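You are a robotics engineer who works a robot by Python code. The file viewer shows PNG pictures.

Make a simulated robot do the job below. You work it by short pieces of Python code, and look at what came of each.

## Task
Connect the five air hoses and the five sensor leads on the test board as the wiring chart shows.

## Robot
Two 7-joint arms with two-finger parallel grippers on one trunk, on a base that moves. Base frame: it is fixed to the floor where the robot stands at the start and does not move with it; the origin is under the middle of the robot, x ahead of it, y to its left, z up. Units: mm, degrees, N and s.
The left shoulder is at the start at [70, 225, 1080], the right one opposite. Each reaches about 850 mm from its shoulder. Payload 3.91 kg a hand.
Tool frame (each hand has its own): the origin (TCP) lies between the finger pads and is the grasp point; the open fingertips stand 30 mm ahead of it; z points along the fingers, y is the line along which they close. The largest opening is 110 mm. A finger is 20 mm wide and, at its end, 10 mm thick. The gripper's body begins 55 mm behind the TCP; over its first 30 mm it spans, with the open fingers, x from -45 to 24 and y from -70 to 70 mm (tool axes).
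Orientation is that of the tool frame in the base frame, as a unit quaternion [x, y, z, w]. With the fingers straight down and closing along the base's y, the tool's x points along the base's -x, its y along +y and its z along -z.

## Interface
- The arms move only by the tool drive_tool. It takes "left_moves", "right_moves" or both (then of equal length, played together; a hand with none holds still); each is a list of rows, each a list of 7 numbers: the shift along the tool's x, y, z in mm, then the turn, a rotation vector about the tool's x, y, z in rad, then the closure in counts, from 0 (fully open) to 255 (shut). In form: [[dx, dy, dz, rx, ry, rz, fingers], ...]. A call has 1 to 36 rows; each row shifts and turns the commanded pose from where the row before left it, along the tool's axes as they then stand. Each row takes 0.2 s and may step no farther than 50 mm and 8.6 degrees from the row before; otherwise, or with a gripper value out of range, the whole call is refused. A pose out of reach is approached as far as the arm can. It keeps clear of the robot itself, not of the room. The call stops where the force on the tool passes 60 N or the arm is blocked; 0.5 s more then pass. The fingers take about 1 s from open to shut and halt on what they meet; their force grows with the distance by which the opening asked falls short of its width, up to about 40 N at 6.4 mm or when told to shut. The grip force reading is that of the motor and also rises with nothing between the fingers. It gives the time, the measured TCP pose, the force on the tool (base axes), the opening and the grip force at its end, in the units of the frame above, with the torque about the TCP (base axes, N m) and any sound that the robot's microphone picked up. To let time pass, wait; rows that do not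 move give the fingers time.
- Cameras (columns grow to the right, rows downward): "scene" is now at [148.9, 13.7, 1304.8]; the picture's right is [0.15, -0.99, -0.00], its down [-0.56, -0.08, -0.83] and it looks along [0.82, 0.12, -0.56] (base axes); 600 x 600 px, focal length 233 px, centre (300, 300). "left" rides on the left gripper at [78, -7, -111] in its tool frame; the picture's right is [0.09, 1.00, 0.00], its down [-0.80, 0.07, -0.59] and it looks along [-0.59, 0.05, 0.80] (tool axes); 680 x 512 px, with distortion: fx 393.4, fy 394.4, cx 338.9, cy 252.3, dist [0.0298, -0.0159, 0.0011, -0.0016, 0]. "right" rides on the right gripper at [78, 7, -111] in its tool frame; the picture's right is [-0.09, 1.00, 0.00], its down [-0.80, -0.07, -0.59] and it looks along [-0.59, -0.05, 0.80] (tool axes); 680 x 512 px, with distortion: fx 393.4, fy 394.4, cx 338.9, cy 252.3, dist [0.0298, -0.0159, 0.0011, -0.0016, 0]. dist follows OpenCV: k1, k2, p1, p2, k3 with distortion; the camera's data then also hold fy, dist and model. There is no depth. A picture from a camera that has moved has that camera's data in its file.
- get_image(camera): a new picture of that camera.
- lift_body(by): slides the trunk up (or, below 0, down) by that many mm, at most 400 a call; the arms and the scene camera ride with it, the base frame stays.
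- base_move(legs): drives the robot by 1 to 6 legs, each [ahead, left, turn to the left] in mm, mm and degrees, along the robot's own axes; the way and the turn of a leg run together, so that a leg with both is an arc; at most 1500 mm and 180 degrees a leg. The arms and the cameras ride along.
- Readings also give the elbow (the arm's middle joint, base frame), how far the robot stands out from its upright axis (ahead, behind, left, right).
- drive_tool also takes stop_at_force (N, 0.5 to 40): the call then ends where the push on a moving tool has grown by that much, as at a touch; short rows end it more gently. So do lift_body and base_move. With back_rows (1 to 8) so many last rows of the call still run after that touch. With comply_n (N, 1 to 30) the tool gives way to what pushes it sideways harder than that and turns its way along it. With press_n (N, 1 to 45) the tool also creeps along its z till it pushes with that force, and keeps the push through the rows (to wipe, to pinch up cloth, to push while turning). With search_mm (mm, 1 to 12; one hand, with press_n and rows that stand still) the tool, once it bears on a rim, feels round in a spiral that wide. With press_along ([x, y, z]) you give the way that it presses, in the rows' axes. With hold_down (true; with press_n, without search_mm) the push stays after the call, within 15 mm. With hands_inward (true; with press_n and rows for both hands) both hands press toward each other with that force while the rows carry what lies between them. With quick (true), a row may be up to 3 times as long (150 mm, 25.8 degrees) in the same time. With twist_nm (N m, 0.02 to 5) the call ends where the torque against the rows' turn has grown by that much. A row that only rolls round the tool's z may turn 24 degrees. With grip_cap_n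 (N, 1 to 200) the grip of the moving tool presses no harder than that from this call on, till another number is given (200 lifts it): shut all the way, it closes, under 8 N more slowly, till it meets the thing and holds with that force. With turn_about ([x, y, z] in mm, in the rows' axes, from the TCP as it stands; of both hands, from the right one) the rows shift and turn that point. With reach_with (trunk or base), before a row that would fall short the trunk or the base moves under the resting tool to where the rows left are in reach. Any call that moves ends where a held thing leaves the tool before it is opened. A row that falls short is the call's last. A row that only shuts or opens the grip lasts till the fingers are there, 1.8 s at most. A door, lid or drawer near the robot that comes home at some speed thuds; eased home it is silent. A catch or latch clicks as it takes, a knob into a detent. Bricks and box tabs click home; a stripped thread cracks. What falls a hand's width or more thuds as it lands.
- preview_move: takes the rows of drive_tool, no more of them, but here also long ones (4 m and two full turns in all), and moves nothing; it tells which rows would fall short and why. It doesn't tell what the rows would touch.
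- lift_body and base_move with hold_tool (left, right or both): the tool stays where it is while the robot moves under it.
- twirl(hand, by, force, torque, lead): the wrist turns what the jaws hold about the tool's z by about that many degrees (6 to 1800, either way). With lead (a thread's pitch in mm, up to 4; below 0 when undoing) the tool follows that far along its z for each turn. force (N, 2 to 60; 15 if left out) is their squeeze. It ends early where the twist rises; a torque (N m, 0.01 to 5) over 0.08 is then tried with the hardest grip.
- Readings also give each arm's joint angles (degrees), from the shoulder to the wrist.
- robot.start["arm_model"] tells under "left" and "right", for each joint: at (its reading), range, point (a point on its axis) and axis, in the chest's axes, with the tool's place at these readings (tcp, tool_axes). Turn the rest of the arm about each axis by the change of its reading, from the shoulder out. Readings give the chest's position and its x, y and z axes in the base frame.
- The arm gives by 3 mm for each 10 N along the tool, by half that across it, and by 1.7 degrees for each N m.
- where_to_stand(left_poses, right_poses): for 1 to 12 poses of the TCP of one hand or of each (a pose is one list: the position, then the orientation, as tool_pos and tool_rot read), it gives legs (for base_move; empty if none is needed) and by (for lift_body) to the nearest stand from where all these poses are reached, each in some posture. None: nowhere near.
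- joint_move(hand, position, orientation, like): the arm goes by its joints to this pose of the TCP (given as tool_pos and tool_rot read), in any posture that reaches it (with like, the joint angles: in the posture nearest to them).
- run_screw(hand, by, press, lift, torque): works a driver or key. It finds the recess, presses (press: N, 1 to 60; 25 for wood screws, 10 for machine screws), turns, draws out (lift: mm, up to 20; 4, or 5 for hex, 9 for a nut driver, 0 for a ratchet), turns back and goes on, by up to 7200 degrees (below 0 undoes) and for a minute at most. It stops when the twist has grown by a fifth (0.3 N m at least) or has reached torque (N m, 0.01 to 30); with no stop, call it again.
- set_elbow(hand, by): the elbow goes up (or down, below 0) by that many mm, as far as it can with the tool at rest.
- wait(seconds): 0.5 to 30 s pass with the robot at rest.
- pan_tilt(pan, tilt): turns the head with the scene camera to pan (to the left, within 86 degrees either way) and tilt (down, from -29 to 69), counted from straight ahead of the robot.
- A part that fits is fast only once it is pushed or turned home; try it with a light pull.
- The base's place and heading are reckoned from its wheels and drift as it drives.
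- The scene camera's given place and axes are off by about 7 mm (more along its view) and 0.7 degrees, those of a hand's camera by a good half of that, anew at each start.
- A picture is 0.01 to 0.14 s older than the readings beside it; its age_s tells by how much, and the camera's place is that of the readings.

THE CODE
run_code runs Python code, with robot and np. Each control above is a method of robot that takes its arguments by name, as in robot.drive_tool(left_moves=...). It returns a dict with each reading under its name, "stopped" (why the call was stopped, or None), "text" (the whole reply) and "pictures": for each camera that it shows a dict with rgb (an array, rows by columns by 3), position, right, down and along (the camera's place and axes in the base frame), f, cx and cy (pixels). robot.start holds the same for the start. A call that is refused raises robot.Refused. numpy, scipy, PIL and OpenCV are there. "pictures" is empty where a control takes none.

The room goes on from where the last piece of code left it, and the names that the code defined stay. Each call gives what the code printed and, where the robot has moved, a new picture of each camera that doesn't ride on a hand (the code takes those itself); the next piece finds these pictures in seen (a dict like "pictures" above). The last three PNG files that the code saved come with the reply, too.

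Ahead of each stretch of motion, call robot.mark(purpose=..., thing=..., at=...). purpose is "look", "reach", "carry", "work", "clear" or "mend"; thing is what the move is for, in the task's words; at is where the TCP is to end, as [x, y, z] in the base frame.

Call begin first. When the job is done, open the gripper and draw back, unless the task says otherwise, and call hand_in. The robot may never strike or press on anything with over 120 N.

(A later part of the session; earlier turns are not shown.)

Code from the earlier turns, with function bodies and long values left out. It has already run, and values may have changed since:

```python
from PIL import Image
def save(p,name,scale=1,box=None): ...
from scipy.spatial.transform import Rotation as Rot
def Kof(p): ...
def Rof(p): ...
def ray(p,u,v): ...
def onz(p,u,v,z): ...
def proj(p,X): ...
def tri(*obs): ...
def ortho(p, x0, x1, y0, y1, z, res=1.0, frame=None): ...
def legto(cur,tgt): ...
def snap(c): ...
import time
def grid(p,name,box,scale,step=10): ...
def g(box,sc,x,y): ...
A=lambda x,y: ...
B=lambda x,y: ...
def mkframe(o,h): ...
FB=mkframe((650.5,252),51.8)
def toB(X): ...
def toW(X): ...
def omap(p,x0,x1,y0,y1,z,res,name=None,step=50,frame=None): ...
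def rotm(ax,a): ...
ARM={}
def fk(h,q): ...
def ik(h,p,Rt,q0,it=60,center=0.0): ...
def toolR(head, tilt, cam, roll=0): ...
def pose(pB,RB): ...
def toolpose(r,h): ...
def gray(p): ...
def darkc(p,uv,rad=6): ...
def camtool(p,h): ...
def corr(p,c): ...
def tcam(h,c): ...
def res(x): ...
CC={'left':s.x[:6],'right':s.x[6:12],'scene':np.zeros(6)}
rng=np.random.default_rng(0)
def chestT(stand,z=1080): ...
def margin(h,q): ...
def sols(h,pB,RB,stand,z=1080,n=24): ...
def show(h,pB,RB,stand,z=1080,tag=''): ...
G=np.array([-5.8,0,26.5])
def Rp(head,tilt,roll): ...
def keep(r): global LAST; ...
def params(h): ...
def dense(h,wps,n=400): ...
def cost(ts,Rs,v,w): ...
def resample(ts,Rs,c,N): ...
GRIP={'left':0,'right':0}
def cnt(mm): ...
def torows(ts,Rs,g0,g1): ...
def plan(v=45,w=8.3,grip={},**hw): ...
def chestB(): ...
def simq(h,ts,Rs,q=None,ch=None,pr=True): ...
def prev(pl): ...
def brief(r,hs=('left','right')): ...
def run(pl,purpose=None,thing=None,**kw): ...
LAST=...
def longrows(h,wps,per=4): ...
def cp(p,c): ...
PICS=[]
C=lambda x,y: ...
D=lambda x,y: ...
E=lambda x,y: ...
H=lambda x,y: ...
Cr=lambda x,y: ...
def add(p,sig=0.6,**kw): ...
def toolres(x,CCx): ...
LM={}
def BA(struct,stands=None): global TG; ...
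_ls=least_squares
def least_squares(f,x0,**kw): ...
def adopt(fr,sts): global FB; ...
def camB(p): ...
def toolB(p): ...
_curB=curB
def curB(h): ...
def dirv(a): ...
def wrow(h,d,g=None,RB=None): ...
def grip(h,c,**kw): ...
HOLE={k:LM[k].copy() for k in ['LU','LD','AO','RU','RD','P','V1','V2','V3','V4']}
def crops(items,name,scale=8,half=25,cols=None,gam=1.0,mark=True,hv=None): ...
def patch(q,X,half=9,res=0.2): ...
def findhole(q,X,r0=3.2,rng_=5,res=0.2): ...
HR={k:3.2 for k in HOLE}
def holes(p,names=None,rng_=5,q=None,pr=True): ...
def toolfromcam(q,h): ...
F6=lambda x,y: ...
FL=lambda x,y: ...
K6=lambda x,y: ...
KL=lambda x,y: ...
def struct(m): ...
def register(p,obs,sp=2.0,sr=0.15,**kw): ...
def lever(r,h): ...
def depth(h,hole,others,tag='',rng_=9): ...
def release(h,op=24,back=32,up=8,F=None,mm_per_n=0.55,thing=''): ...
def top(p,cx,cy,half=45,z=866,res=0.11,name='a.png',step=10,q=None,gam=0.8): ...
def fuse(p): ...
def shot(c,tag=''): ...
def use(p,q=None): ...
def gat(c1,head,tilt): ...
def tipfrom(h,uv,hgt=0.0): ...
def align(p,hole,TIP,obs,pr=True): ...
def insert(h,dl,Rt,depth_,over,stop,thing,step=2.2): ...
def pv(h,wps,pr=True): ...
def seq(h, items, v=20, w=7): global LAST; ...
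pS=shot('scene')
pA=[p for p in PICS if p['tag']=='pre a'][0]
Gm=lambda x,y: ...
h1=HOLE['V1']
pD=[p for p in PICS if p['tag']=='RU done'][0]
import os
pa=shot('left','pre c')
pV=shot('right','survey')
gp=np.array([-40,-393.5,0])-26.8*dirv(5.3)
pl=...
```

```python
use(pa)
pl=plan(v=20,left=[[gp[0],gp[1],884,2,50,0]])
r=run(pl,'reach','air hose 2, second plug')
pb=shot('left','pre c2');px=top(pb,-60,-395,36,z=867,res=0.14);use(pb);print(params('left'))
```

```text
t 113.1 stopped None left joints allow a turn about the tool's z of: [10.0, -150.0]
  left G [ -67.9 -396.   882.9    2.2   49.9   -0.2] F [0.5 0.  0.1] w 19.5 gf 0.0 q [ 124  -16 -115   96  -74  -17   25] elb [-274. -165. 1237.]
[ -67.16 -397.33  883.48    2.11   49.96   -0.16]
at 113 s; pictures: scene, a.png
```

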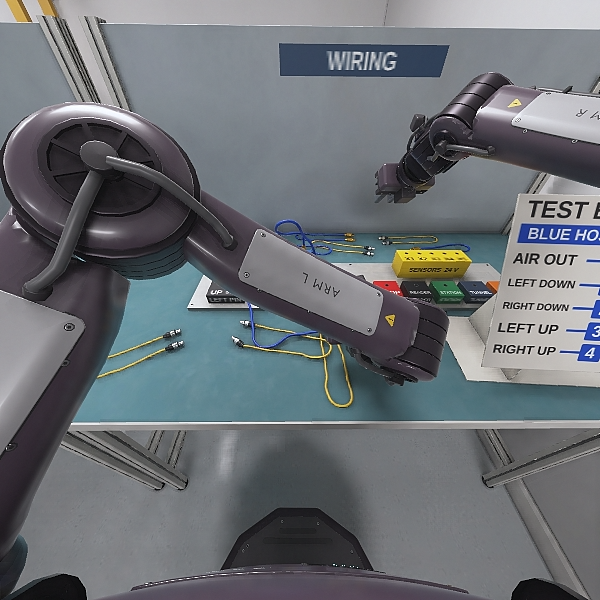

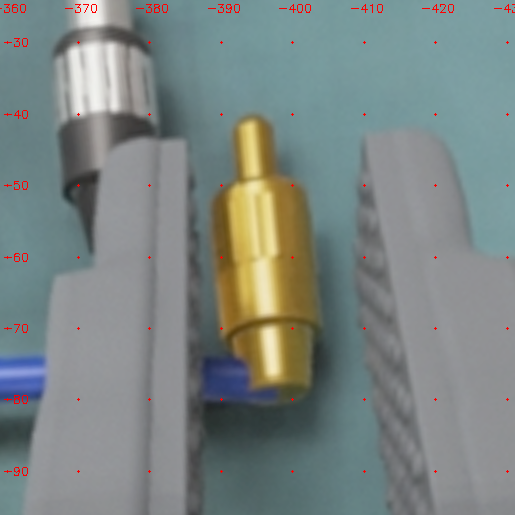

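```python
pl=plan(v=10,left=[[-66.8,-397.2,866.0,2.5,50,0]],grip={'left':cnt(18.5)})
r=run(pl,'reach','air hose 2, second plug')
pb=shot('left','low c');crops([(pb,(338,205))],'a.png',4,50,gam=0.8,mark=False,hv=75)
```

```text
t 113.8 stopped None left joints allow a turn about the tool's z of: [0.0, -150.0]
  left G [ -66.  -395.5  868.2    2.3   50.4    0. ] F [ 0.2 -0.4  8.3] w 19.5 gf 0.1 q [ 122  -17 -116   95  -73  -18   26] elb [-270. -169. 1225.]
at 115 s; pictures: scene, a.png
```

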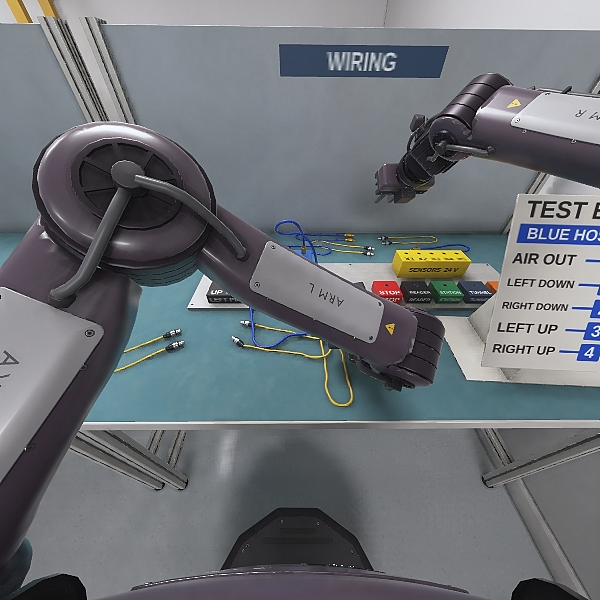

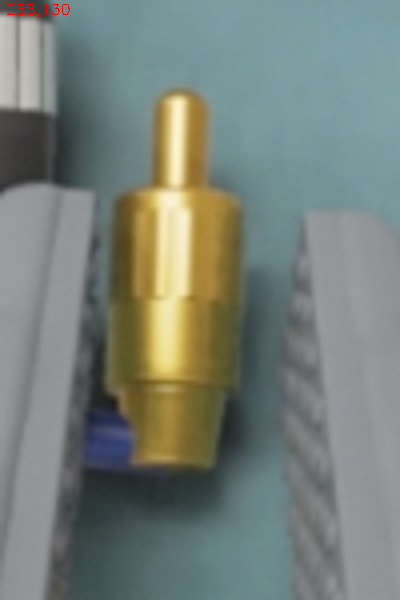

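```python
rows=[wrow('left',[1.5,0.3,3]),wrow('left',[2.5,0.8,-2.7])]
r=keep(robot.drive_tool(left_moves=rows));brief(r,['left'])
pb=shot('left','low c');crops([(pb,(338,205))],'a.png',4,50,gam=0.8,mark=False,hv=75)
```

```text
t 115.7 stopped None left joints allow a turn about the tool's z of: [0.0, -150.0]
  left G [ -64.3 -395.4  867.7    2.5   50.3    0.6] F [-2.5 -0.3  9. ] w 19.5 gf 0.1 q [ 122  -17 -117   95  -73  -18   25] elb [-269. -171. 1224.]
at 116 s; pictures: scene, a.png
```

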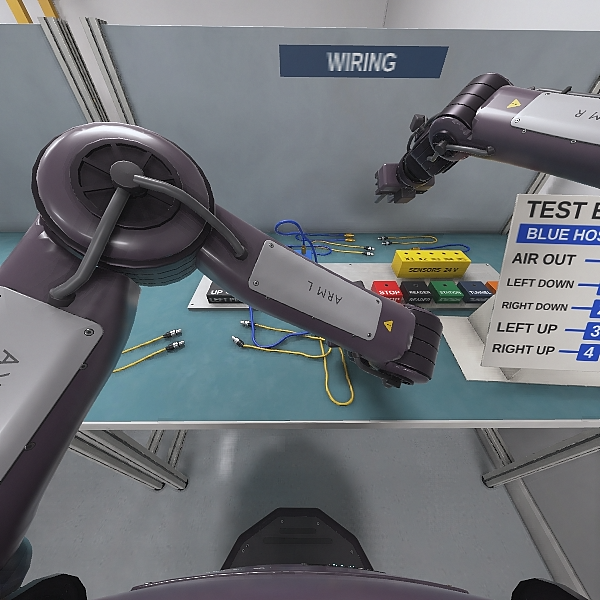

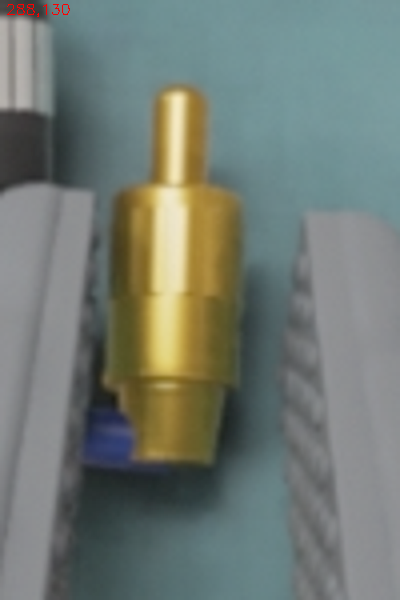

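```python
robot.mark(purpose='mend',thing='air hose 2, second plug',at=LAST['left_tool_pos'])
rows=[wrow('left',[0,0,9],cnt(17)),wrow('left',[0,0,0],cnt(17)),wrow('left',[0,0,0],cnt(17))]
r=keep(robot.drive_tool(left_moves=rows));GRIP['left']=cnt(17);brief(r,['left'])
pb=shot('left','pre c3');px=top(pb,-60,-395,36,z=867,res=0.14);use(pb);print(params('left'))
```

```text
t 117.0 stopped None left joints allow a turn about the tool's z of: [0.0, -150.0]
  left G [ -64.1 -395.1  873.9    2.4   50.1    0.3] F [ 0.1  1.3 -0.3] w 16.6 gf 0.2 q [ 123  -16 -116   95  -73  -18   25] elb [-271. -167. 1229.]
[ -63.16 -395.56  874.68    2.48   50.17    0.44]
at 117 s; pictures: scene, a.png
```

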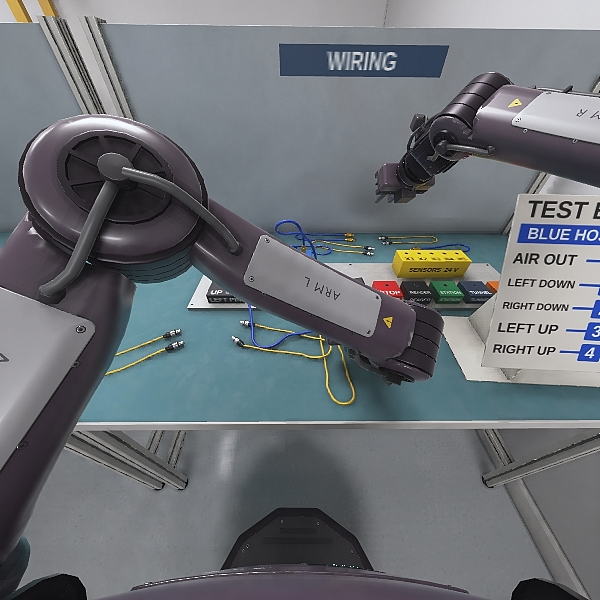

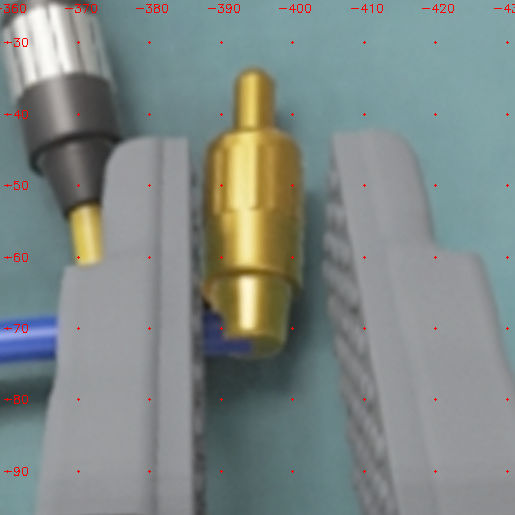

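```python
use(pb)
pl=plan(v=7,left=[[-57,-394.8,874,1,50,0],[-56.3,-394.8,866.0,1,50,0]])
r=run(pl,'reach','air hose 2, second plug')
pb=shot('left','low c');crops([(pb,(338,205))],'a.png',4,50,gam=0.8,mark=False,hv=75)
```

```text
t 118.2 stopped None left joints allow a turn about the tool's z of: [10.0, -150.0]
  left G [ -56.4 -394.   866.2    1.5   50.     0. ] F [-0.3  0.5  0.6] w 16.6 gf 0.1 q [ 122  -16 -117   95  -71  -19   24] elb [-264. -164. 1224.]
at 118 s; pictures: scene, a.png
```

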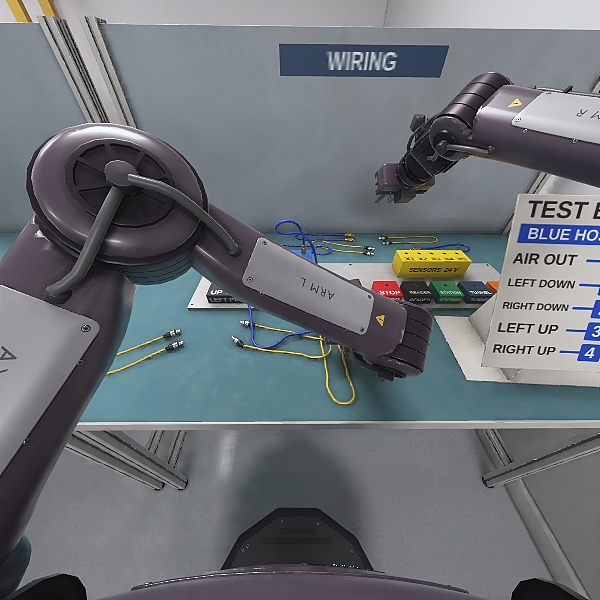

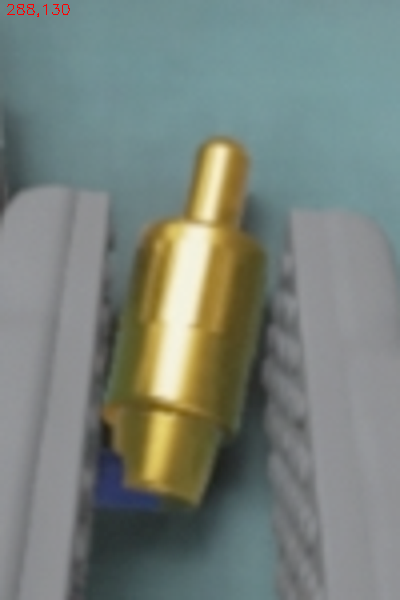

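```python
r=grip('left',255);zg=params('left')[2]
pb=shot('left','held c on table');g0=params('left')
pl=plan(v=35,w=8.3,left=[[g0[0],g0[1]+8,g0[2]+45,0,50,0],[-25,-250,1005,-14,45,-75],[100,-185,1010,-25,41,-160],[h1[0]-4,h1[1],h1[2]+58,-28,40,-180],[h1[0],h1[1],h1[2]+32,-28,40,-180]])
rr=robot.preview_move(left_moves=pl['left']['rows'])['text'];print(rr)
r=run(pl,'carry','air hose 2, second plug')
pa=shot('left','hover V1');save(pa,'a.png',1.5,(0,0,680,320))
crops([(pb,(337,205)),(pa,(337,205))],'b.png',5,40,gam=0.7,mark=False,hv=80)
o=holes(pa,['P','V1','V2','V3'],rng_=6)
```

```text
t 119.1 stopped None left joints allow a turn about the tool's z of: [10.0, -150.0]
  left G [ -56.3 -394.   866.5    1.6   50.     0.3] F [0.2 0.2 0.2] w 12.6 gf 40.1 q [ 122  -16 -117   95  -71  -19   23] elb [-264. -164. 1224.]
every row is in reach
t 124.4 stopped None left joints allow a turn about the tool's z of: [310.0, -250.0]
  left G [ 172.9 -191.3  960.   -28.8   40.2 -180.8] F [-1.6  0.6 -0.1] w 12.6 gf 39.9 q [104  27 -97  64 -56   4 104] elb [-243.   54. 1150.]
P [ 2.5 -1. ] 0.92 0.84 | V1 [ 2.4 -1.5] 0.56 0.72 | V2 [ 2.4 -2. ] 0.80 0.83 | V3 [ 2.2 -2.3] 0.66 0.79 |
at 124 s; pictures: scene, a.png, b.png
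```

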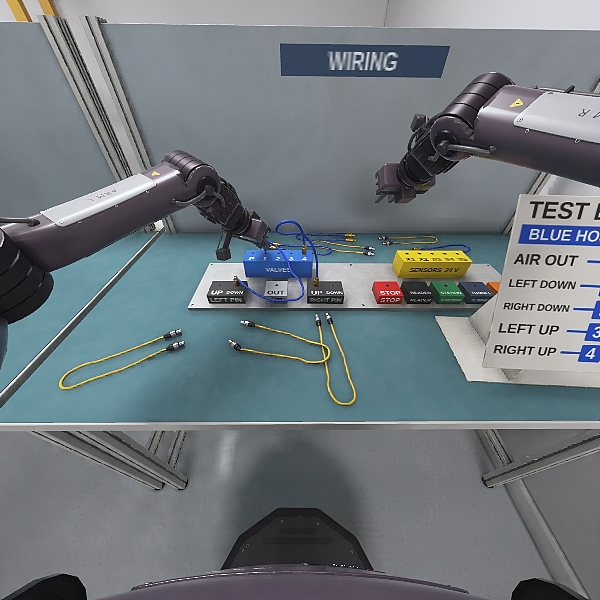

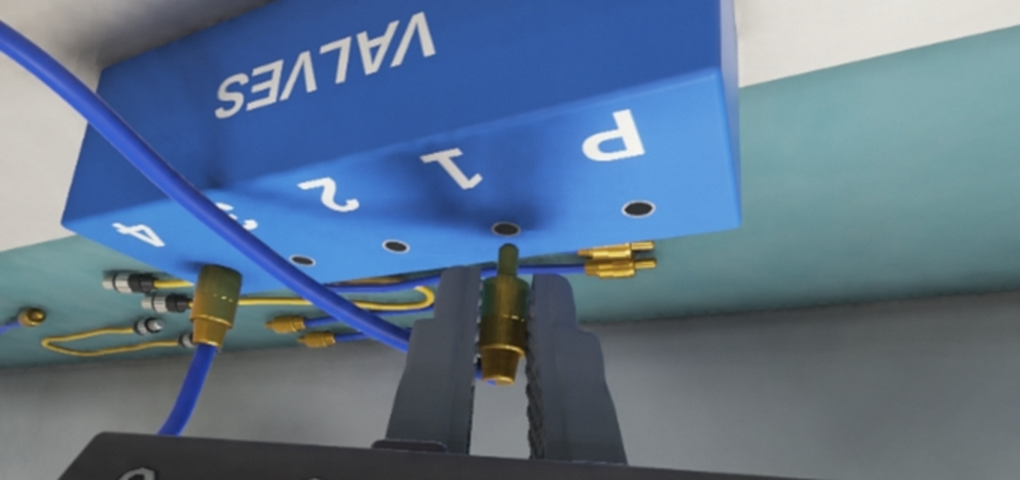

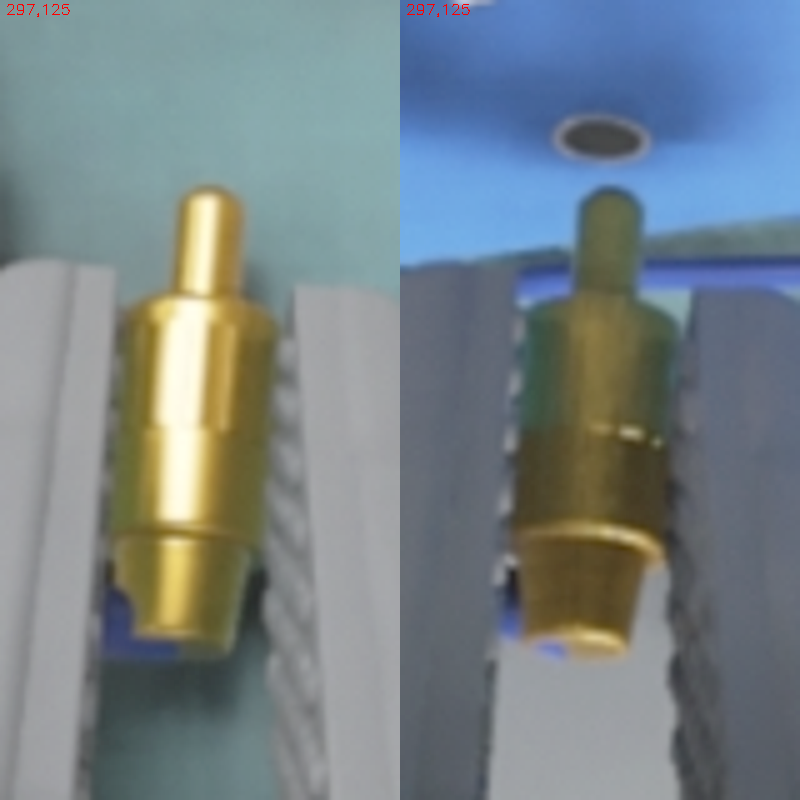

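```python
TIP,s_=tipfrom('left',(338.5,162.3),-1.0);print(TIP,s_,tipfrom('left',(331.5,253.5),-1.0))
dl,t,Rt=align(pa,'V1',TIP,o)
r=insert('left',dl,Rt,12,11,24,'air hose 2 into valve port 1',step=2.6)
pb,t,Rt=depth('left','V1',['P','V2','V3'],rng_=6);save(pb,'a.png',2.5,(240,110,440,280))
```

```text
[ 9.7   0.26 46.53] 25.31271253683004 (array([-16.38,  -0.2 ,  15.45]), -15.262043973247044)
reg shift [-0.56  0.54 -1.02] [-0.03 -0.03  0.05] res [ 0.  -0.1 -0.   0.   0.  -0.1 -0.   0.1]
delta [-2.17 -0.   -3.42] axis [-0.   -0.01 -1.  ]
t 127.2 stopped None left joints allow a turn about the tool's z of: [310.0, -220.0] heard: snap
  left G [ 171.1 -192.1  945.4  -28.3   41.2 -180.2] F [ 0.8  2.5 17.2] w 12.6 gf 40.6 q [102  28 -96  66 -53   2 104] elb [-242.   61. 1137.]
G-hole [-0.11 -0.28 13.03]
at 127 s; pictures: scene, a.png
```

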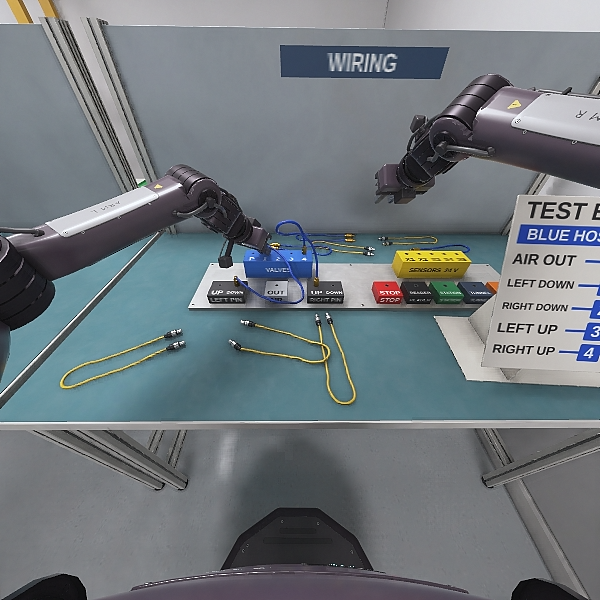

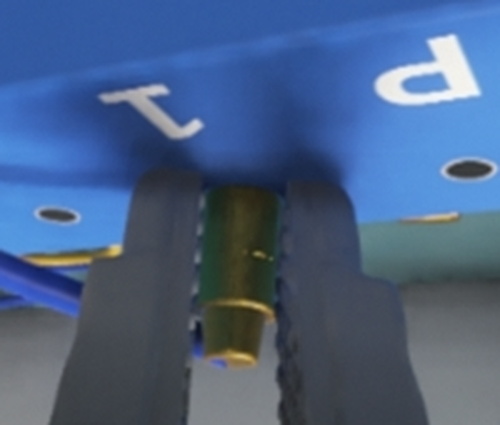

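```python
r=release('left',back=45,up=40,thing='air hose 2, second plug')
omap(pV,200,480,-860,-140,866.5,0.55,'a.png',frame=pV['FB'])
pS=shot('scene');save(pS,'b.png',4,(190,200,500,330))
```

```text
t 129.7 stopped None left joints allow a turn about the tool's z of: [310.0, -70.0]
  left G [ 132.4 -169.8  984.5  -28.5   40.2 -180.4] F [-0.5 -0.3 -0.1] w 24.7 gf 0.0 q [108  36 -95  77 -60   2 107] elb [-264.   94. 1158.]
at 130 s; pictures: scene, a.png, b.png
```

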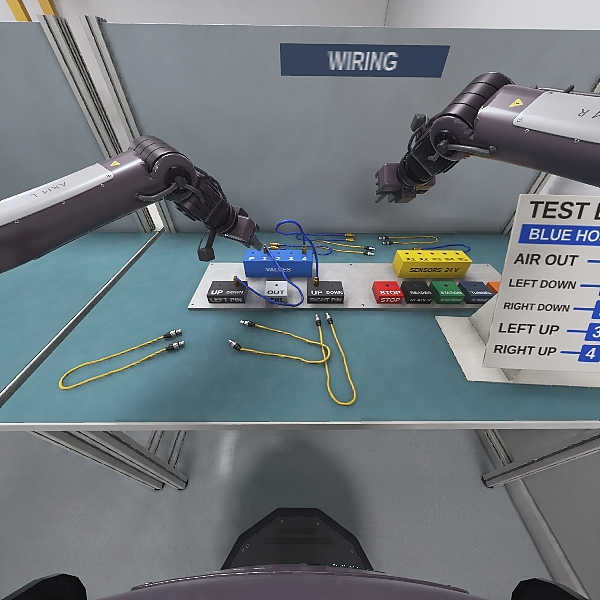

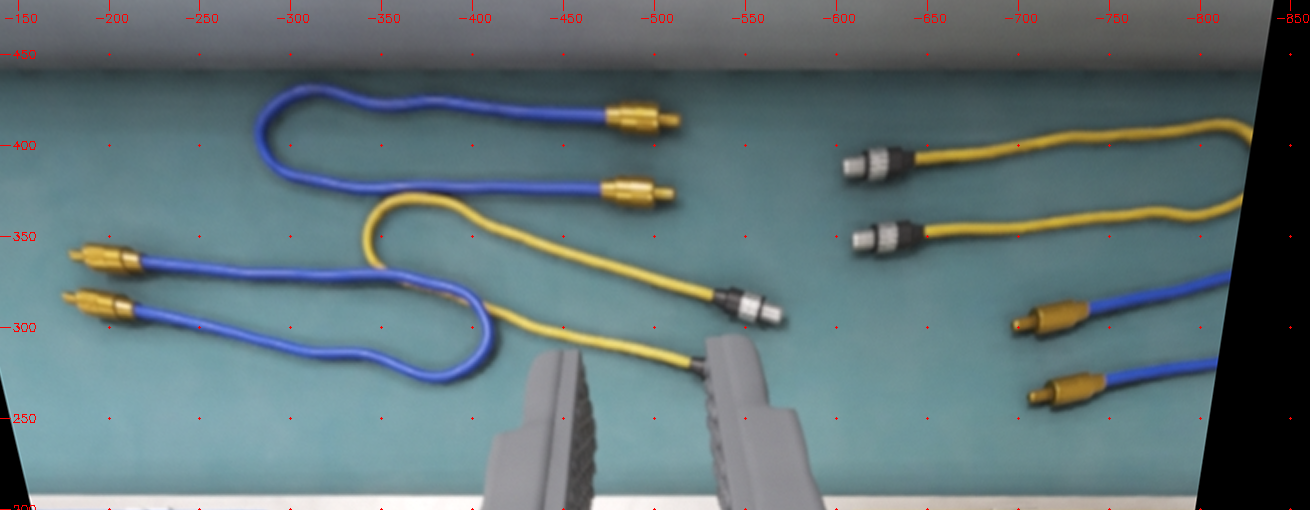

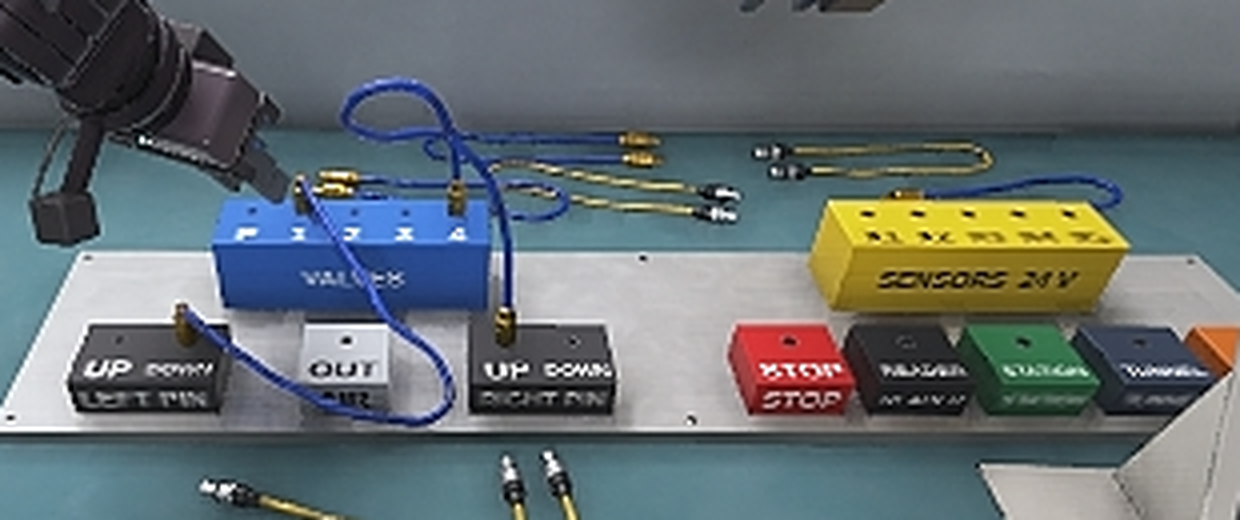

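```python
def brot(a,th):
    c=np.cos(th)[:,None,None];s=np.sin(th)[:,None,None];Kx=np.zeros((len(a),3,3))
    Kx[:,0,1]=-a[:,2];Kx[:,0,2]=a[:,1];Kx[:,1,0]=a[:,2];Kx[:,1,2]=-a[:,0];Kx[:,2,0]=-a[:,1];Kx[:,2,1]=a[:,0]
    return c*np.eye(3)+s*Kx+(1-c)*a[:,:,None]*a[:,None,:]
def bfk(h,Q):
    m=ARM[h];N=len(Q);Rm=np.tile(np.eye(3),(N,1,1));t=np.zeros((N,3));pts=[];axs=[]
    for i in range(7):
        p=Rm@m['pt'][i]+t;a=Rm@m['ax'][i];pts.append(p);axs.append(a)
        Ri=brot(a,np.radians(Q[:,i]-m['at'][i]));Rm=Ri@Rm;t=np.einsum('nij,nj->ni',Ri,t-p)+p
    return Rm@m['tcp']+t,Rm@m['R'],np.stack(pts,1),np.stack(axs,1)
def bik(h,Pp,Rt,Q,it=40,mg=6):
    m=ARM[h];lo=m['rng'][:,0]+mg;hi=m['rng'][:,1]-mg;Q=Q.copy()
    for k in range(it+1):
        x,Rm,pts,axs=bfk(h,Q);e=np.c_[Pp-x,200*Rot.from_matrix(Rt@Rm.transpose(0,2,1)).as_rotvec()];n=np.linalg.norm(e,axis=1)
        if k==it:break
        e*=np.minimum(1,120/(n+1e-9))[:,None]
        J=np.concatenate([np.cross(axs,x[:,None]-pts),200*axs],2).transpose(0,2,1)
        for _ in range(2):
            dq=np.einsum('nij,ni->nj',J,np.linalg.solve(J@J.transpose(0,2,1)+150*np.eye(6),e[...,None])[...,0])
            bad=((Q<=lo+1e-6)&(dq<0))|((Q>=hi-1e-6)&(dq>0));J=J*~bad[:,None,:]
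        Q=np.clip(Q+np.degrees(dq),lo,hi)
    return Q,n,pts,x,Rm
CH=np.array([[-190,860],[-190,910],[-44,1182],[-34,1182],[-10,860]],float)
def dchart(X):
    p=X[...,[0,2]];d=np.full(p.shape[:-1],1e9);ins=np.ones(p.shape[:-1],bool)
    for a,b in zip(CH,np.roll(CH,-1,0)):
        u=b-a;s=np.clip(((p-a)@u)/(u@u),0,1);d=np.minimum(d,np.linalg.norm(p-a-s[...,None]*u,axis=-1))
        ins&=(u[0]*(p[...,1]-a[1])-u[1]*(p[...,0]-a[0]))<=0
    d[ins]=0;dy=np.maximum(0,np.maximum(X[...,1]+622,-1080-X[...,1]));return np.hypot(d,dy)
def armballs(pts,x,Rm):
    s=np.linspace(0,1,6)[None,:,None];L_=lambda a,b:a[:,None]*(1-s)+b[:,None]*s
    tl=np.array([[0,50,-65],[0,-50,-65],[-25,0,-75],[0,0,-120],[80,0,-120],[0,0,10]],float);rl=[25,25,25,45,28,20]
    X=np.concatenate([L_(pts[:,1],pts[:,3]),L_(pts[:,3],pts[:,4]),pts[:,5:7],x[:,None]+np.einsum('nij,kj->nki',Rm,tl)],1)
    return X,np.array([65,58,55,55,55,65,65,50,46,44,44,48,50,45]+rl,float)
def clear(X,rad): 
    return np.minimum((dchart(X)-rad).min(1),(443-X[...,0]-rad).min(1)+12)
def feas(h,w6,stands,seeds=6):
    Rt=Rp(*w6[3:]);p=np.array(w6[:3])-Rt@G;St=np.repeat(np.array(stands,float),seeds,0);N=len(St)
    Rc=Rot.from_euler('z',St[:,2:3],degrees=True).as_matrix();tc=np.c_[St[:,:2],St[:,3]]
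    Q0=np.array([100,25,-100,80,-40,10,0.])+rng.uniform(-1,1,(N,7))*[45,35,40,35,40,60,120]
    Q,n,pts,x,Rm=bik(h,np.einsum('nji,nj->ni',Rc,p-tc),Rc.transpose(0,2,1)@Rt,Q0)
    X,rad=armballs(np.einsum('nij,nkj->nki',Rc,pts)+tc[:,None],np.einsum('nij,nj->ni',Rc,x)+tc,Rc@Rm)
    c=np.minimum(clear(X,rad),(X[:,:14,2]-rad[:14]).min(1)-900);c[(n>1.5)|(Q[:,3]<22)|(Q[:,1]<-10)|(Q[:,3]>132)]=-999
    c=c.reshape(-1,seeds);i=c.argmax(1);return c.max(1),Q.reshape(-1,seeds,7)[np.arange(len(c)),i]
def xmax(hd,gap=45):  # centre x so that the column keeps this gap to the bench edge
    a=np.radians(abs(hd));return -275-gap-(-50*np.cos(a)+85*np.sin(a))
def table(h,w6,zs=(1080,),hds=(-30,-15,0,15,30),ys=range(0,-801,-100),gap=45):
    print(h,w6,' y:',list(ys))
    for z in zs:
        st=[(xmax(hd,gap),y,hd,z) for hd in hds for y in ys];c,Q=feas(h,w6,st)
        for k,hd in enumerate(hds): print('  z',z,'hd %3d x %4d'%(hd,xmax(hd,gap)),' '.join('%4d'%v if v>-900 else '   .' for v in c.reshape(len(hds),-1)[k]))
t0=time.time()
table('left',[375,-484,866,-88,50,0],zs=(1080,1180),hds=(-30,-15,0))
table('right',[312,-201,866,79,50,0],zs=(1080,1180),hds=(0,15,30))
table('right',[267,-732,866,102,50,0],zs=(1080,1200,1320),hds=(0,15,30,45))
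print(time.time()-t0)
```

```text
left [375, -484, 866, -88, 50, 0]  y: [0, -100, -200, -300, -400, -500, -600, -700, -800]
  z 1080 hd -30 x -319    .    7    7    7    7    7    7    7  -28
  z 1080 hd -15 x -293    .    .    7    7    7    7    7    7    3
  z 1080 hd   0 x -270    .    .    .    7    7    7    7    7    7
  z 1180 hd -30 x -319    .    .    7    7    7    7    7    7   -2
  z 1180 hd -15 x -293    .    .    7    7    7    7    7    7    7
  z 1180 hd   0 x -270    .    .    .    .    7    7    7    7    7
right [312, -201, 866, 79, 50, 0]  y: [0, -100, -200, -300, -400, -500, -600, -700, -800]
  z 1080 hd   0 x -270   29   29   29    9  -38    .    .    .    .
  z 1080 hd  15 x -293   29   26   25   -6  -51  -55    .    .    .
  z 1080 hd  30 x -319   29   29    6   10  -24  -55  -55    .    .
  z 1180 hd   0 x -270   29   29   29   23  -24    .    .    .    .
  z 1180 hd  15 x -293   29   29   29   28  -24  -38    .    .    .
  z 1180 hd  30 x -319   29   29   29   29  -27  -40  -52    .    .
right [267, -732, 866, 102, 50, 0]  y: [0, -100, -200, -300, -400, -500, -600, -700, -800]
  z 1080 hd   0 x -270    .    .    .  -55  -55  -55  -55  -55  -48
  z 1080 hd  15 x -293    .    .    .    .    .  -55  -55  -55  -55
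  z 1080 hd  30 x -319    .    .    .  -34  -55  -55  -55  -55  -55
  z 1080 hd  45 x -344    .    .    .    .  -38  -55  -55  -55  -56
  z 1200 hd   0 x -270    .    .    .  -51  -27  -16  -16  -14  -17
  z 1200 hd  15 x -293    .    .    .  -51    .  -22  -19  -13  -19
  z 1200 hd  30 x -319    .    .    .    .  -17   -4  -35  -24  -25
  z 1200 hd  45 x -344    .    .    .    .  -24   -8  -22  -41  -38
  z 1320 hd   0 x -270    .    .    .    .    5   29   29   29   29
  z 1320 hd  15 x -293    .    .    .    .   29   29   29   29   29
  z 1320 hd  30 x -319    .    .    .    .   29   29   29   29   29
  z 1320 hd  45 x -344    .    .    .    .    .   29   29   29   29
0.31290721893310547
at 130 s; pictures: none, as the robot has not moved
```

```python
def ins(n,ps): return [*(HOLE[n]+[0,0,16]),ps,40,180]
def comp(tasks,stands):
    print(' '*16,' '.join('%5d'%s[1] for s in stands));print(' '*16,' '.join('%5d'%s[2] for s in stands));print(' '*16,' '.join('%5d'%s[3] for s in stands))
    for nm,h,w in tasks:
        c,Q=feas(h,w,stands,10);print((h[0]+' '+nm).ljust(16),' '.join('%5d'%v if v>-900 else '    .' for v in c))
tasks=[('g','left',[375,-484,866,-88,50,0]),('g','right',[375,-484,866,-88,50,0]),('h-50','left',[380,-450,866,-50,50,0]),('e','right',[312,-201,866,79,50,0]),('e','left',[312,-201,866,79,50,0]),('i','right',[267,-732,866,102,50,0]),('i','left',[267,-732,866,102,50,0])]
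tasks+=[('V3 %d'%a,'left',ins('V3',a)) for a in(-120,-90,-40,0)]+[('LU %d'%a,'left',ins('LU',a)) for a in(-90,-40)]+[('P %d'%a,'left',ins('P',a)) for a in(-90,)]
tasks+=[('P %d'%a,'right',ins('P',a)) for a in(130,100,30,-20)]+[('AO %d'%a,'right',ins('AO',a)) for a in(0,45)]+[('RD %d'%a,'right',ins('RD',a)) for a in(60,100)]+[('V2 %d'%a,'right',ins('V2',a)) for a in(130,10)]
stands=[(-300,y,hd,z) for z in (1170,1300) for y in (-200,-350,-500) for hd in (-20,0,20)]
comp(tasks,stands)
```

```text
-200  -200  -200  -350  -350  -350  -500  -500  -500  -200  -200  -200  -350  -350  -350  -500  -500  -500
                   -20     0    20   -20     0    20   -20     0    20   -20     0    20   -20     0    20   -20     0    20
                  1170  1170  1170  1170  1170  1170  1170  1170  1170  1300  1300  1300  1300  1300  1300  1300  1300  1300
l g                  7     .     .     7     7     .     7     7     .     .     .     .     7     .     .     7     .     .
r g                  .     .     .     .     .     .     .     .     .     .     .     7     .     .     7     .     .     .
l h-50              29     .     .    29    29     .    29    29    29    29     .     .    29    29     .    29    29     .
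r e                 29    29    29     .     0     1     .     .   -48     .    29    29     .    29    29     .     .    29
l e                  .     .     .     .     .     .     .     .    29    29     .     .     .    29     .    29    29     .
r i                  .     .     .     .   -55   -55   -65   -39   -46     .     .     .     .     .    12     .    10    29
l i                  .     .     .     .     .     .     .     .     .     .     .     .     .     .     .     .     .     .
l V3 -120          122   122     .   122   122   122   122   122   122   122   122     .   122   122   122   122   122   122
l V3 -90           122   122   122   122   122   122   122   122   122   122   122   122   122   122   122   122   122   122
l V3 -40             .   122   122     .   122   122     .   122   122   122   122   122    48   122   122   122   122   122
l V3 0             122     .     .     .   122   -44     .     .   122   122   103   122     .   122   122     .   122   122
l LU -90             .    92    92    92    92    92    92    92    92    92    92    92    92    92    92    92    92    92
l LU -40             .     .     .     .     .    92    92    92    92     .     .    92    92    92    92    92    92    92
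l P -90            122   122   122   122   122   122   122   122   122   122   122   122   122   122   122   122   122   122
r P 130              .   111   100     .    35    25     .     .   -42     .   121   121     .     .    98     .     .    54
r P 100             61    33    59     .   -13     5     .     .   -45   121   100   120     .    97   106     .     .    69
r P 30              93    75     .     .    31    63     .     .   -39   115    39   121     .    65   100     .     .   -33
r P -20              .     .   121     .     .     .     .     .     .     .   102   121     .     .    70     .     .     .
r AO 0             -79     .     .     .     .     .     .     .     .    52    26     .   -24    35     2     .     .   -38
r AO 45            -24     .     .   -25    42     .     .     .   -65    92    64     .    40    49    34     .   -43    38
r RD 60             13     .     .   -33     .     .   -32     1     .     2    -4     .   -33   -18     .   -22    17    43
r RD 100           -23   -32   -33   -16     7     .     0     0   -36    -1     4    67    21    33    40    16    64    62
r V2 130             .    99    58     .     8     0     .     .   -48     .   122   122     .    72    88     .     .    73
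r V2 10             60   122     .     .   -25    63     .     .   -55   122   102   122     .    29   121     .     .   -55
at 130 s; pictures: none, as the robot has not moved
```

```python
tasks=[('g','left',[375,-484,866,-84,50,0]),('e','right',[312,-201,866,79,50,0]),('f','right',[337,-205,866,84,50,0]),('e','left',[312,-201,866,79,50,0]),('f','left',[337,-205,866,84,50,0]),('P -100','left',ins('P',-100)),('P 120','right',ins('P',120)),('AO -40','left',ins('AO',-40)),('AO 30','right',ins('AO',30)),('LU -70','left',ins('LU',-70)),('V3 -110','left',ins('V3',-110))]
stands=[(-295,y,hd,z) for z in (1200,1260) for y in (-300,-380,-460) for hd in (-12,0,12)]
comp(tasks,stands)
for h,w in (('left',[312,-201,866,79,50,0]),('right',[312,-201,866,79,50,0])):
    Rt=Rp(*w[3:]);show(h,np.array(w[:3])-Rt@G,Rt,(-295,-380,0),1260,'e')
```

```text
-300  -300  -300  -380  -380  -380  -460  -460  -460  -300  -300  -300  -380  -380  -380  -460  -460  -460
                   -12     0    12   -12     0    12   -12     0    12   -12     0    12   -12     0    12   -12     0    12
                  1200  1200  1200  1200  1200  1200  1200  1200  1200  1260  1260  1260  1260  1260  1260  1260  1260  1260
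l g                 12     .     .    12    12     .    12    12     .    12     .     .    12     .     .    12    12     .
r e                 25    29    29     .    -9    -2     .     .   -20    29    29    29     .    15    29     .     .     7
r f                  .    29    29     .    -7    -4     .     .   -26     .    29    29     .    10    29     .     .    -8
l e                  .     .     .     .     .    29     .     .    29     .    29     .     .    29     .    29    29    29
l f                  .     .     .     .    29     .     .     .     .    29     .     .     .    29     .    29    29     .
l P -100           122   122   122   122   122   122   122   122   122   122   122   122   122   122   122   122   122   122
r P 120              .    45    61     .    13    16     .     .   -13     .    84    71     .    48    48     .     .    39
l AO -40             .     .     .     .     .     .     .     .     .     .     .     .     .     .     .     .     .    72
r AO 30              4    92     .   -32   -65   -58     .     .   -45    81    24    92   -46    -9   -41     .   -55   -52
l LU -70             .    92    92    92    92    92    92    92    92    92    92    92    92    92    92    92    92    92
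l V3 -110          122   122   122   122   122   122   122   122   122   122   122   122   122   122   122   122   122   122
e left 2
     [  48.    6.  -58.   55.   -9. -107.  -58.] elbow [   2. -140. 1069.] m 8
     [  52.    3.  -74.   48.   42. -108.  -99.] elbow [  11. -157. 1079.] m 7
e right 3
     [  78.   -1. -117.   48.  -12.   24. -101.] elbow [  62. -582. 1188.] m 22
     [  59.   -5.  -61.   35.  -50.    2. -152.] elbow [  32. -564. 1117.] m 18
     [ 44. -18.  -3.  34. -51. -44. 161.] elbow [ -15. -511. 1071.] m 5
at 130 s; pictures: none, as the robot has not moved
```

```python
robot.mark(purpose='reach',thing='air hose 3 (behind the board)',at=list(map(float,np.array(LAST['right_tool_pos'])+[0,0,180])))
r=keep(robot.lift_body(by=180));brief(r);print(chestB()[1])
pl=plan(right=[[110,-450,1190,35,50,0],[35,-400,1140,68,50,0]],left=[[20,-70,1150,-35,42,-110],[-80,40,1120,-45,50,0]],grip={'right':cnt(18),'left':cnt(24)})
prev(pl)
for h in pl: lg=simq(h,pl[h]['ts'],pl[h]['Rs'])
```

```text
t 132.4 stopped None
  left G [ 133.5 -171.6 1163.9  -28.5   40.2 -180.4] F [-0.1  0.2  0.4] w 24.7 gf 0.1 q [108  36 -95  77 -59   2 108] elb [-266.   95. 1337.]
  right G [ 186.  -508.4 1259.5    5.1   49.7    0.2] F [-0.4 -0.   0. ] w 24.4 gf 0.1 q [ 131   28 -127   68  -46   10  -48] elb [-300. -638. 1427.]
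[-576.9  -286.09 1258.7 ]
25 rows; every row is in reach
  right 0 [ 129.   27. -125.   66.  -47.    9.  -49.] e0 elb [-296. -638. 1423.] wr [  25. -523. 1404.]
  right 5 [ 125.   37. -116.   77.  -45.    7.  -60.] e0 elb [-306. -682. 1394.] wr [   0. -531. 1373.]
  right 10 [ 119.   45. -110.   85.  -43.    9.  -71.] e0 elb [-315. -712. 1363.] wr [ -18. -540. 1343.]
  right 15 [ 114.   49. -105.   88.  -42.   15.  -82.] e0 elb [-321. -728. 1340.] wr [ -28. -547. 1319.]
  right 20 [ 110.   51. -102.   89.  -42.   23.  -93.] e0 elb [-321. -733. 1324.] wr [ -29. -551. 1299.]
  right 25 [ 107.   50. -101.   88.  -43.   31. -103.] e0 elb [-317. -732. 1316.] wr [ -26. -550. 1284.]
  left 0 [108.  35. -95.  76. -59.   3. 107.] e0 elb [-260.   91. 1336.] wr [   7. -103. 1326.]
  left 5 [112.  51. -99.  93. -58.   5.  73.] e0 elb [-315.  157. 1331.] wr [ -49.  -40. 1319.]
  left 10 [ 115.   66. -101.  104.  -57.    8.   29.] e0 elb [-375.  203. 1314.] wr [ -98.   20. 1309.]
  left 15 [ 115.   78. -100.  110.  -57.   12.  -17.] e0 elb [-430.  227. 1289.] wr [-136.   71. 1298.]
  left 20 [112.  89. -97. 114. -57.  17. -64.] e0 elb [-481.  238. 1265.] wr [-171.  118. 1282.]
  left 25 [ 107.   97.  -94.  114.  -55.   23. -106.] e0 elb [-518.  239. 1253.] wr [-195.  155. 1264.]
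at 132 s; pictures: scene
```

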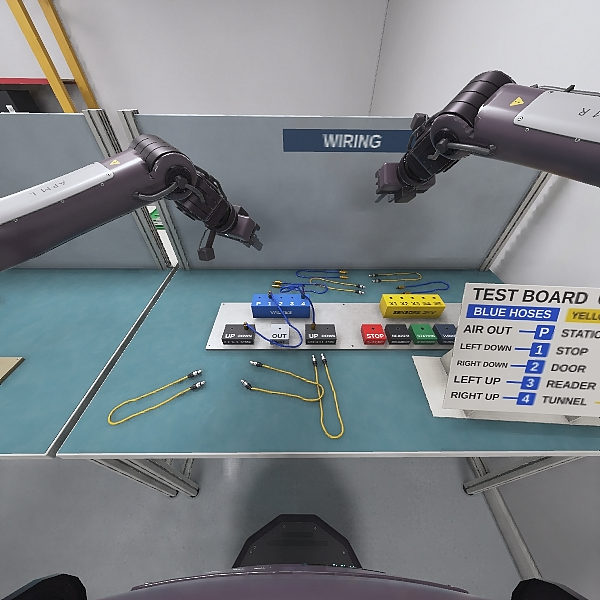

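```python
r=run(pl,'reach','air hose 3 (behind the board)')
def baseB():
    x,y,hd=LAST['robot x, y, heading'];p=toB([x,y,0]);return np.array([p[0],p[1],hd-np.degrees(np.arctan2(FB[0][1,0],FB[0][0,0]))])
def drive(tgt,thing,purpose='reach',h='right',**kw):
    global FB
    cur=baseB();leg=legto(cur,tgt);print('from',cur,'leg',np.round(leg,1))
    t=_curB(h)[0]
    if kw.get('hold_tool') not in(h,'both'):
        t=rotm([0,0,1],np.radians(tgt[2]-cur[2]))@(t-[cur[0],cur[1],0])+[tgt[0],tgt[1],0]
    robot.mark(purpose=purpose,thing=thing,at=list(map(float,toW(t))))
    r=keep(robot.base_move(legs=[leg],**kw));FB=(FB[0].copy(),FB[1].copy());brief(r);print('base',baseB());return r
r=drive([-312,-275,3],'air hose 3 (behind the board)')
r=keep(robot.pan_tilt(pan=0,tilt=56))
pS=shot('scene');pa=shot('right','stand A');pb=shot('left','stand A')
save(pa,'a.png',1.2,(0,0,680,330));save(pb,'b.png',1.2,(0,0,680,330))
```

```text
t 138.6 stopped None left joints allow a turn about the tool's z of: [60.0, -280.0] right joints allow a turn about the tool's z of: [290.0, -90.0]
  right G [  31.7 -400.6 1141.4   68.1   50.    -0.1] F [0.5 0.  0.2] w 18.5 gf 0.1 q [ 123   48 -125   92  -24   36  -91] elb [-332. -725. 1368.]
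  left G [ -80.    40.1 1120.9  -45.2   50.1   -0.5] F [ 0.3 -0.  -0.7] w 24.7 gf 0.1 q [ 119   97 -105  114  -56   22 -106] elb [-517.  238. 1247.]
from [-584.8  -283.21   -0.65] leg [273.    2.6   3.7]
t 141.4 stopped None
  left G [ 175.1   81.6 1119.2  -41.7   50.    -0.4] F [-0.9 -1.   0. ] w 24.7 gf 0.0 q [ 119   97 -105  114  -56   22 -106] elb [-276.  252. 1249.]
  right G [ 316.1 -352.4 1139.3   71.7   50.    -0.1] F [ 0.8 -0.6  0.1] w 18.5 gf 0.0 q [ 123   48 -125   91  -24   36  -92] elb [ -29. -696. 1367.]
base [-308.92 -272.58    2.95]
at 143 s; pictures: scene, a.png, b.png
```

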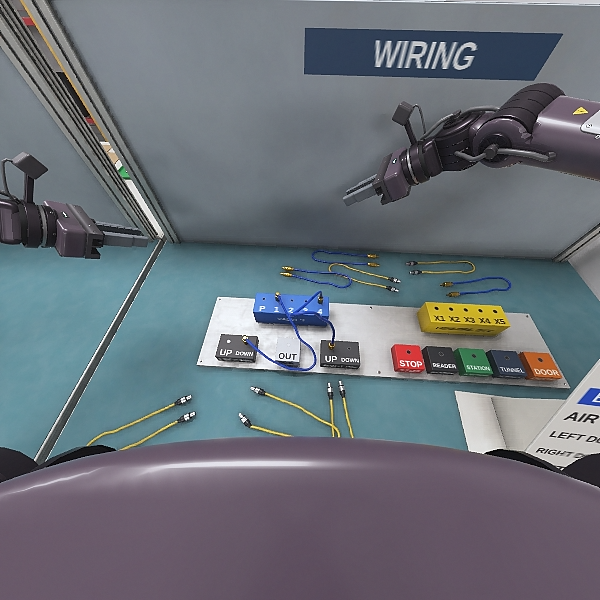

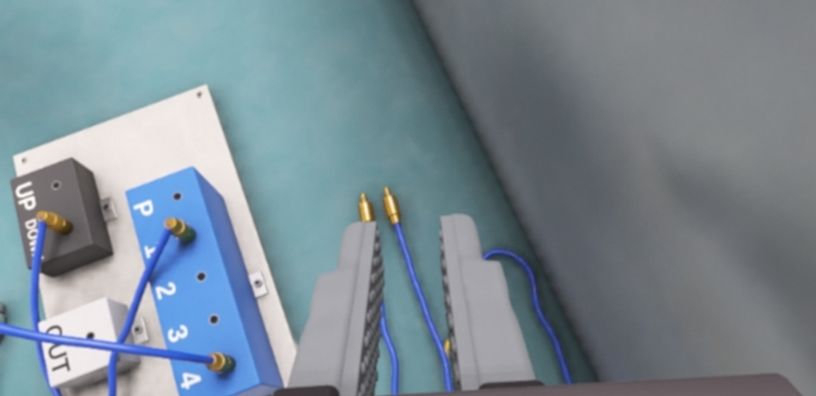

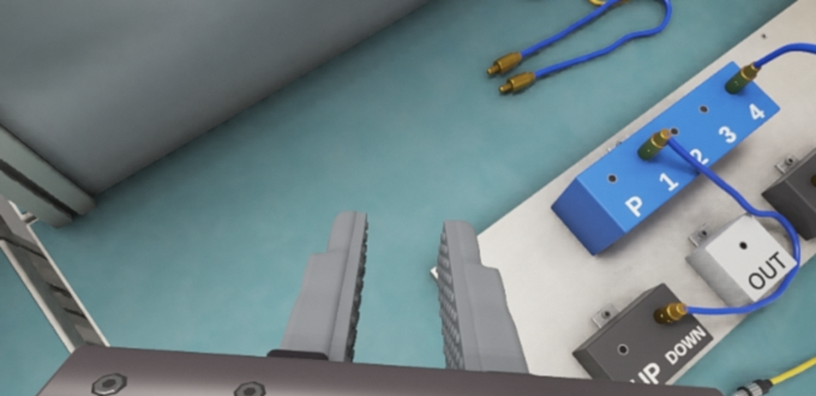

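```python
def restand(pobs):
    global FB
    F0=FB
    def fr(x): return (F0[0]@rotm([0,0,1],np.radians(x[2])),F0[1]+F0[0]@[x[0],x[1],0])
    def f(x):
        F=fr(x);out=list(x[:3]/[15,15,1.5])
        for j,(p,obs) in enumerate(pobs):
            n=x[3+6*j:9+6*j];out+=list(n/([.8,.8,.8,.1,.1,.1] if p['cam']!='scene' else [2,2,2,.25,.25,.25]))
            X=np.array([HOLE[k] if k in HOLE else LM[k] for k in obs])@F[0].T+F[1]
            out+=list(((np.atleast_2d(proj(corr(p,CC[p['cam']]+n),X))-list(obs.values()))/0.4).ravel())
        return np.array(out)
    s=_ls(f,np.zeros(3+6*len(pobs)),loss='soft_l1',f_scale=2);print('stand shift',s.x[:3],'cost',round(s.cost,1),s.x[3:].round(1))
    adopt([fr(s.x)],[F0]);print('base',baseB())
oa=holes(pa,['P','V2','V3','LU','AO'],rng_=12);ob=holes(pb,['P','V3','LU','AO'],rng_=12)
restand([(pa,oa),(pb,ob)])
grid(pS,'a.png',(380,270,600,400),6,20)
```

```text
P [-1.4  0.9] 0.53 0.70 | V2 [-1.3  0.6] 0.60 0.73 | V3 [-1.2  0.4] 0.60 0.73 | LU [-1.  1.] 0.33 0.73 | AO [-0.9  0.4] 0.60 0.63 | 
P [ 0.5 -0.9] 0.58 0.76 | V3 [ 0.5 -1.9] 0.46 0.74 | LU [0.3 0.3] 0.63 0.83 | AO [ 0.3 -0.9] 0.95 0.68 | 
stand shift [-0.18  0.89 -0.11] cost 3.8 [ 0.3 -0.2  0.2  0.  -0.  -0.   0.2  0.4  0.6  0.1  0.  -0. ]
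base [-308.06 -274.1     3.06]
at 143 s; pictures: a.png
```

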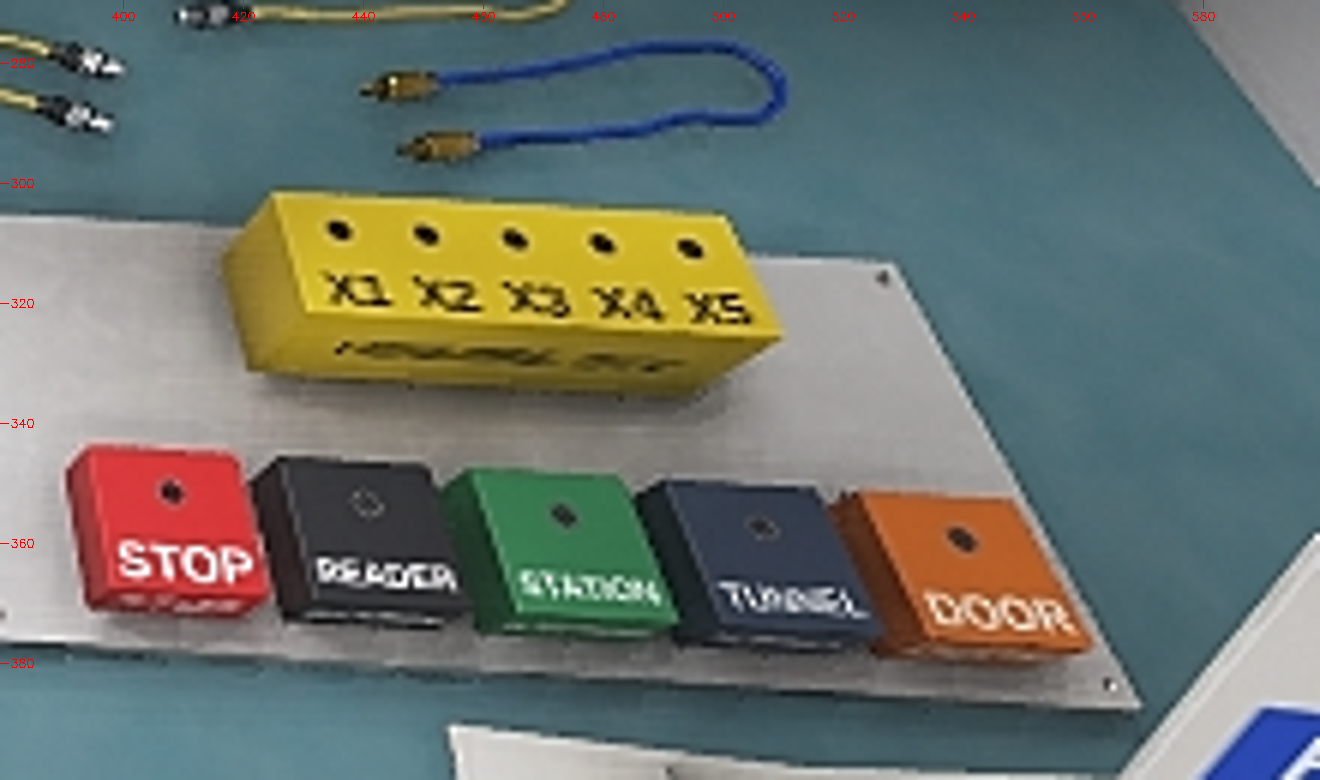

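```python
Gs=lambda x,y:g((380,270),6,x,y);qS=camB(pS)
for n,pt,z in [('X1',(340,230),931),('X2',(426,235),931),('X3',(515,239),931),('X4',(602,244),931),('X5',(690,249),931),('STOP',(171,492),901.5),('READER',(367,503),901.5),('STATION',(563,515),901.5),('TUNNEL',(762,527),901.5),('DOOR',(962,540),901.5)]:
    HOLE[n]=onz(qS,*Gs(*pt),z);HR[n]=4.7;print(n,HOLE[n].round(1),end='; ')
print()
pl=plan(right=[[312,-235,985,77,50,0],[311,-201,912,79,50,0]],grip={'right':cnt(17)})
rr=robot.preview_move(right_moves=pl['right']['rows'])['text'];print(rr)
r=run(pl,'reach','air hose 3, first plug')
pa=shot('right','pre e');px=top(pa,320,-198,36,z=866.5,res=0.12)
```

```text
X1 [ 170.5 -611.6  931. ]; X2 [ 170.3 -648.7  931. ]; X3 [ 170.7 -687.1  931. ]; X4 [ 170.5 -724.3  931. ]; X5 [ 170.4 -761.9  931. ]; STOP [  55.9 -527.7  901.5]; READER [  56.2 -607.5  901.5]; STATION [  56.  -686.6  901.5]; TUNNEL [  56.  -766.3  901.5]; DOOR [  55.5 -845.5  901.5]; 
every row is in reach
t 144.8 stopped None right joints allow a turn about the tool's z of: [360.0, -90.0]
  right G [ 312.2 -201.8  911.8   78.9   49.7    0.1] F [-0.4  0.7 -0.9] w 17.6 gf 0.1 q [  90   21 -124   71   -7   24  -97] elb [  65. -577. 1254.]
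at 145 s; pictures: scene, a.png
```

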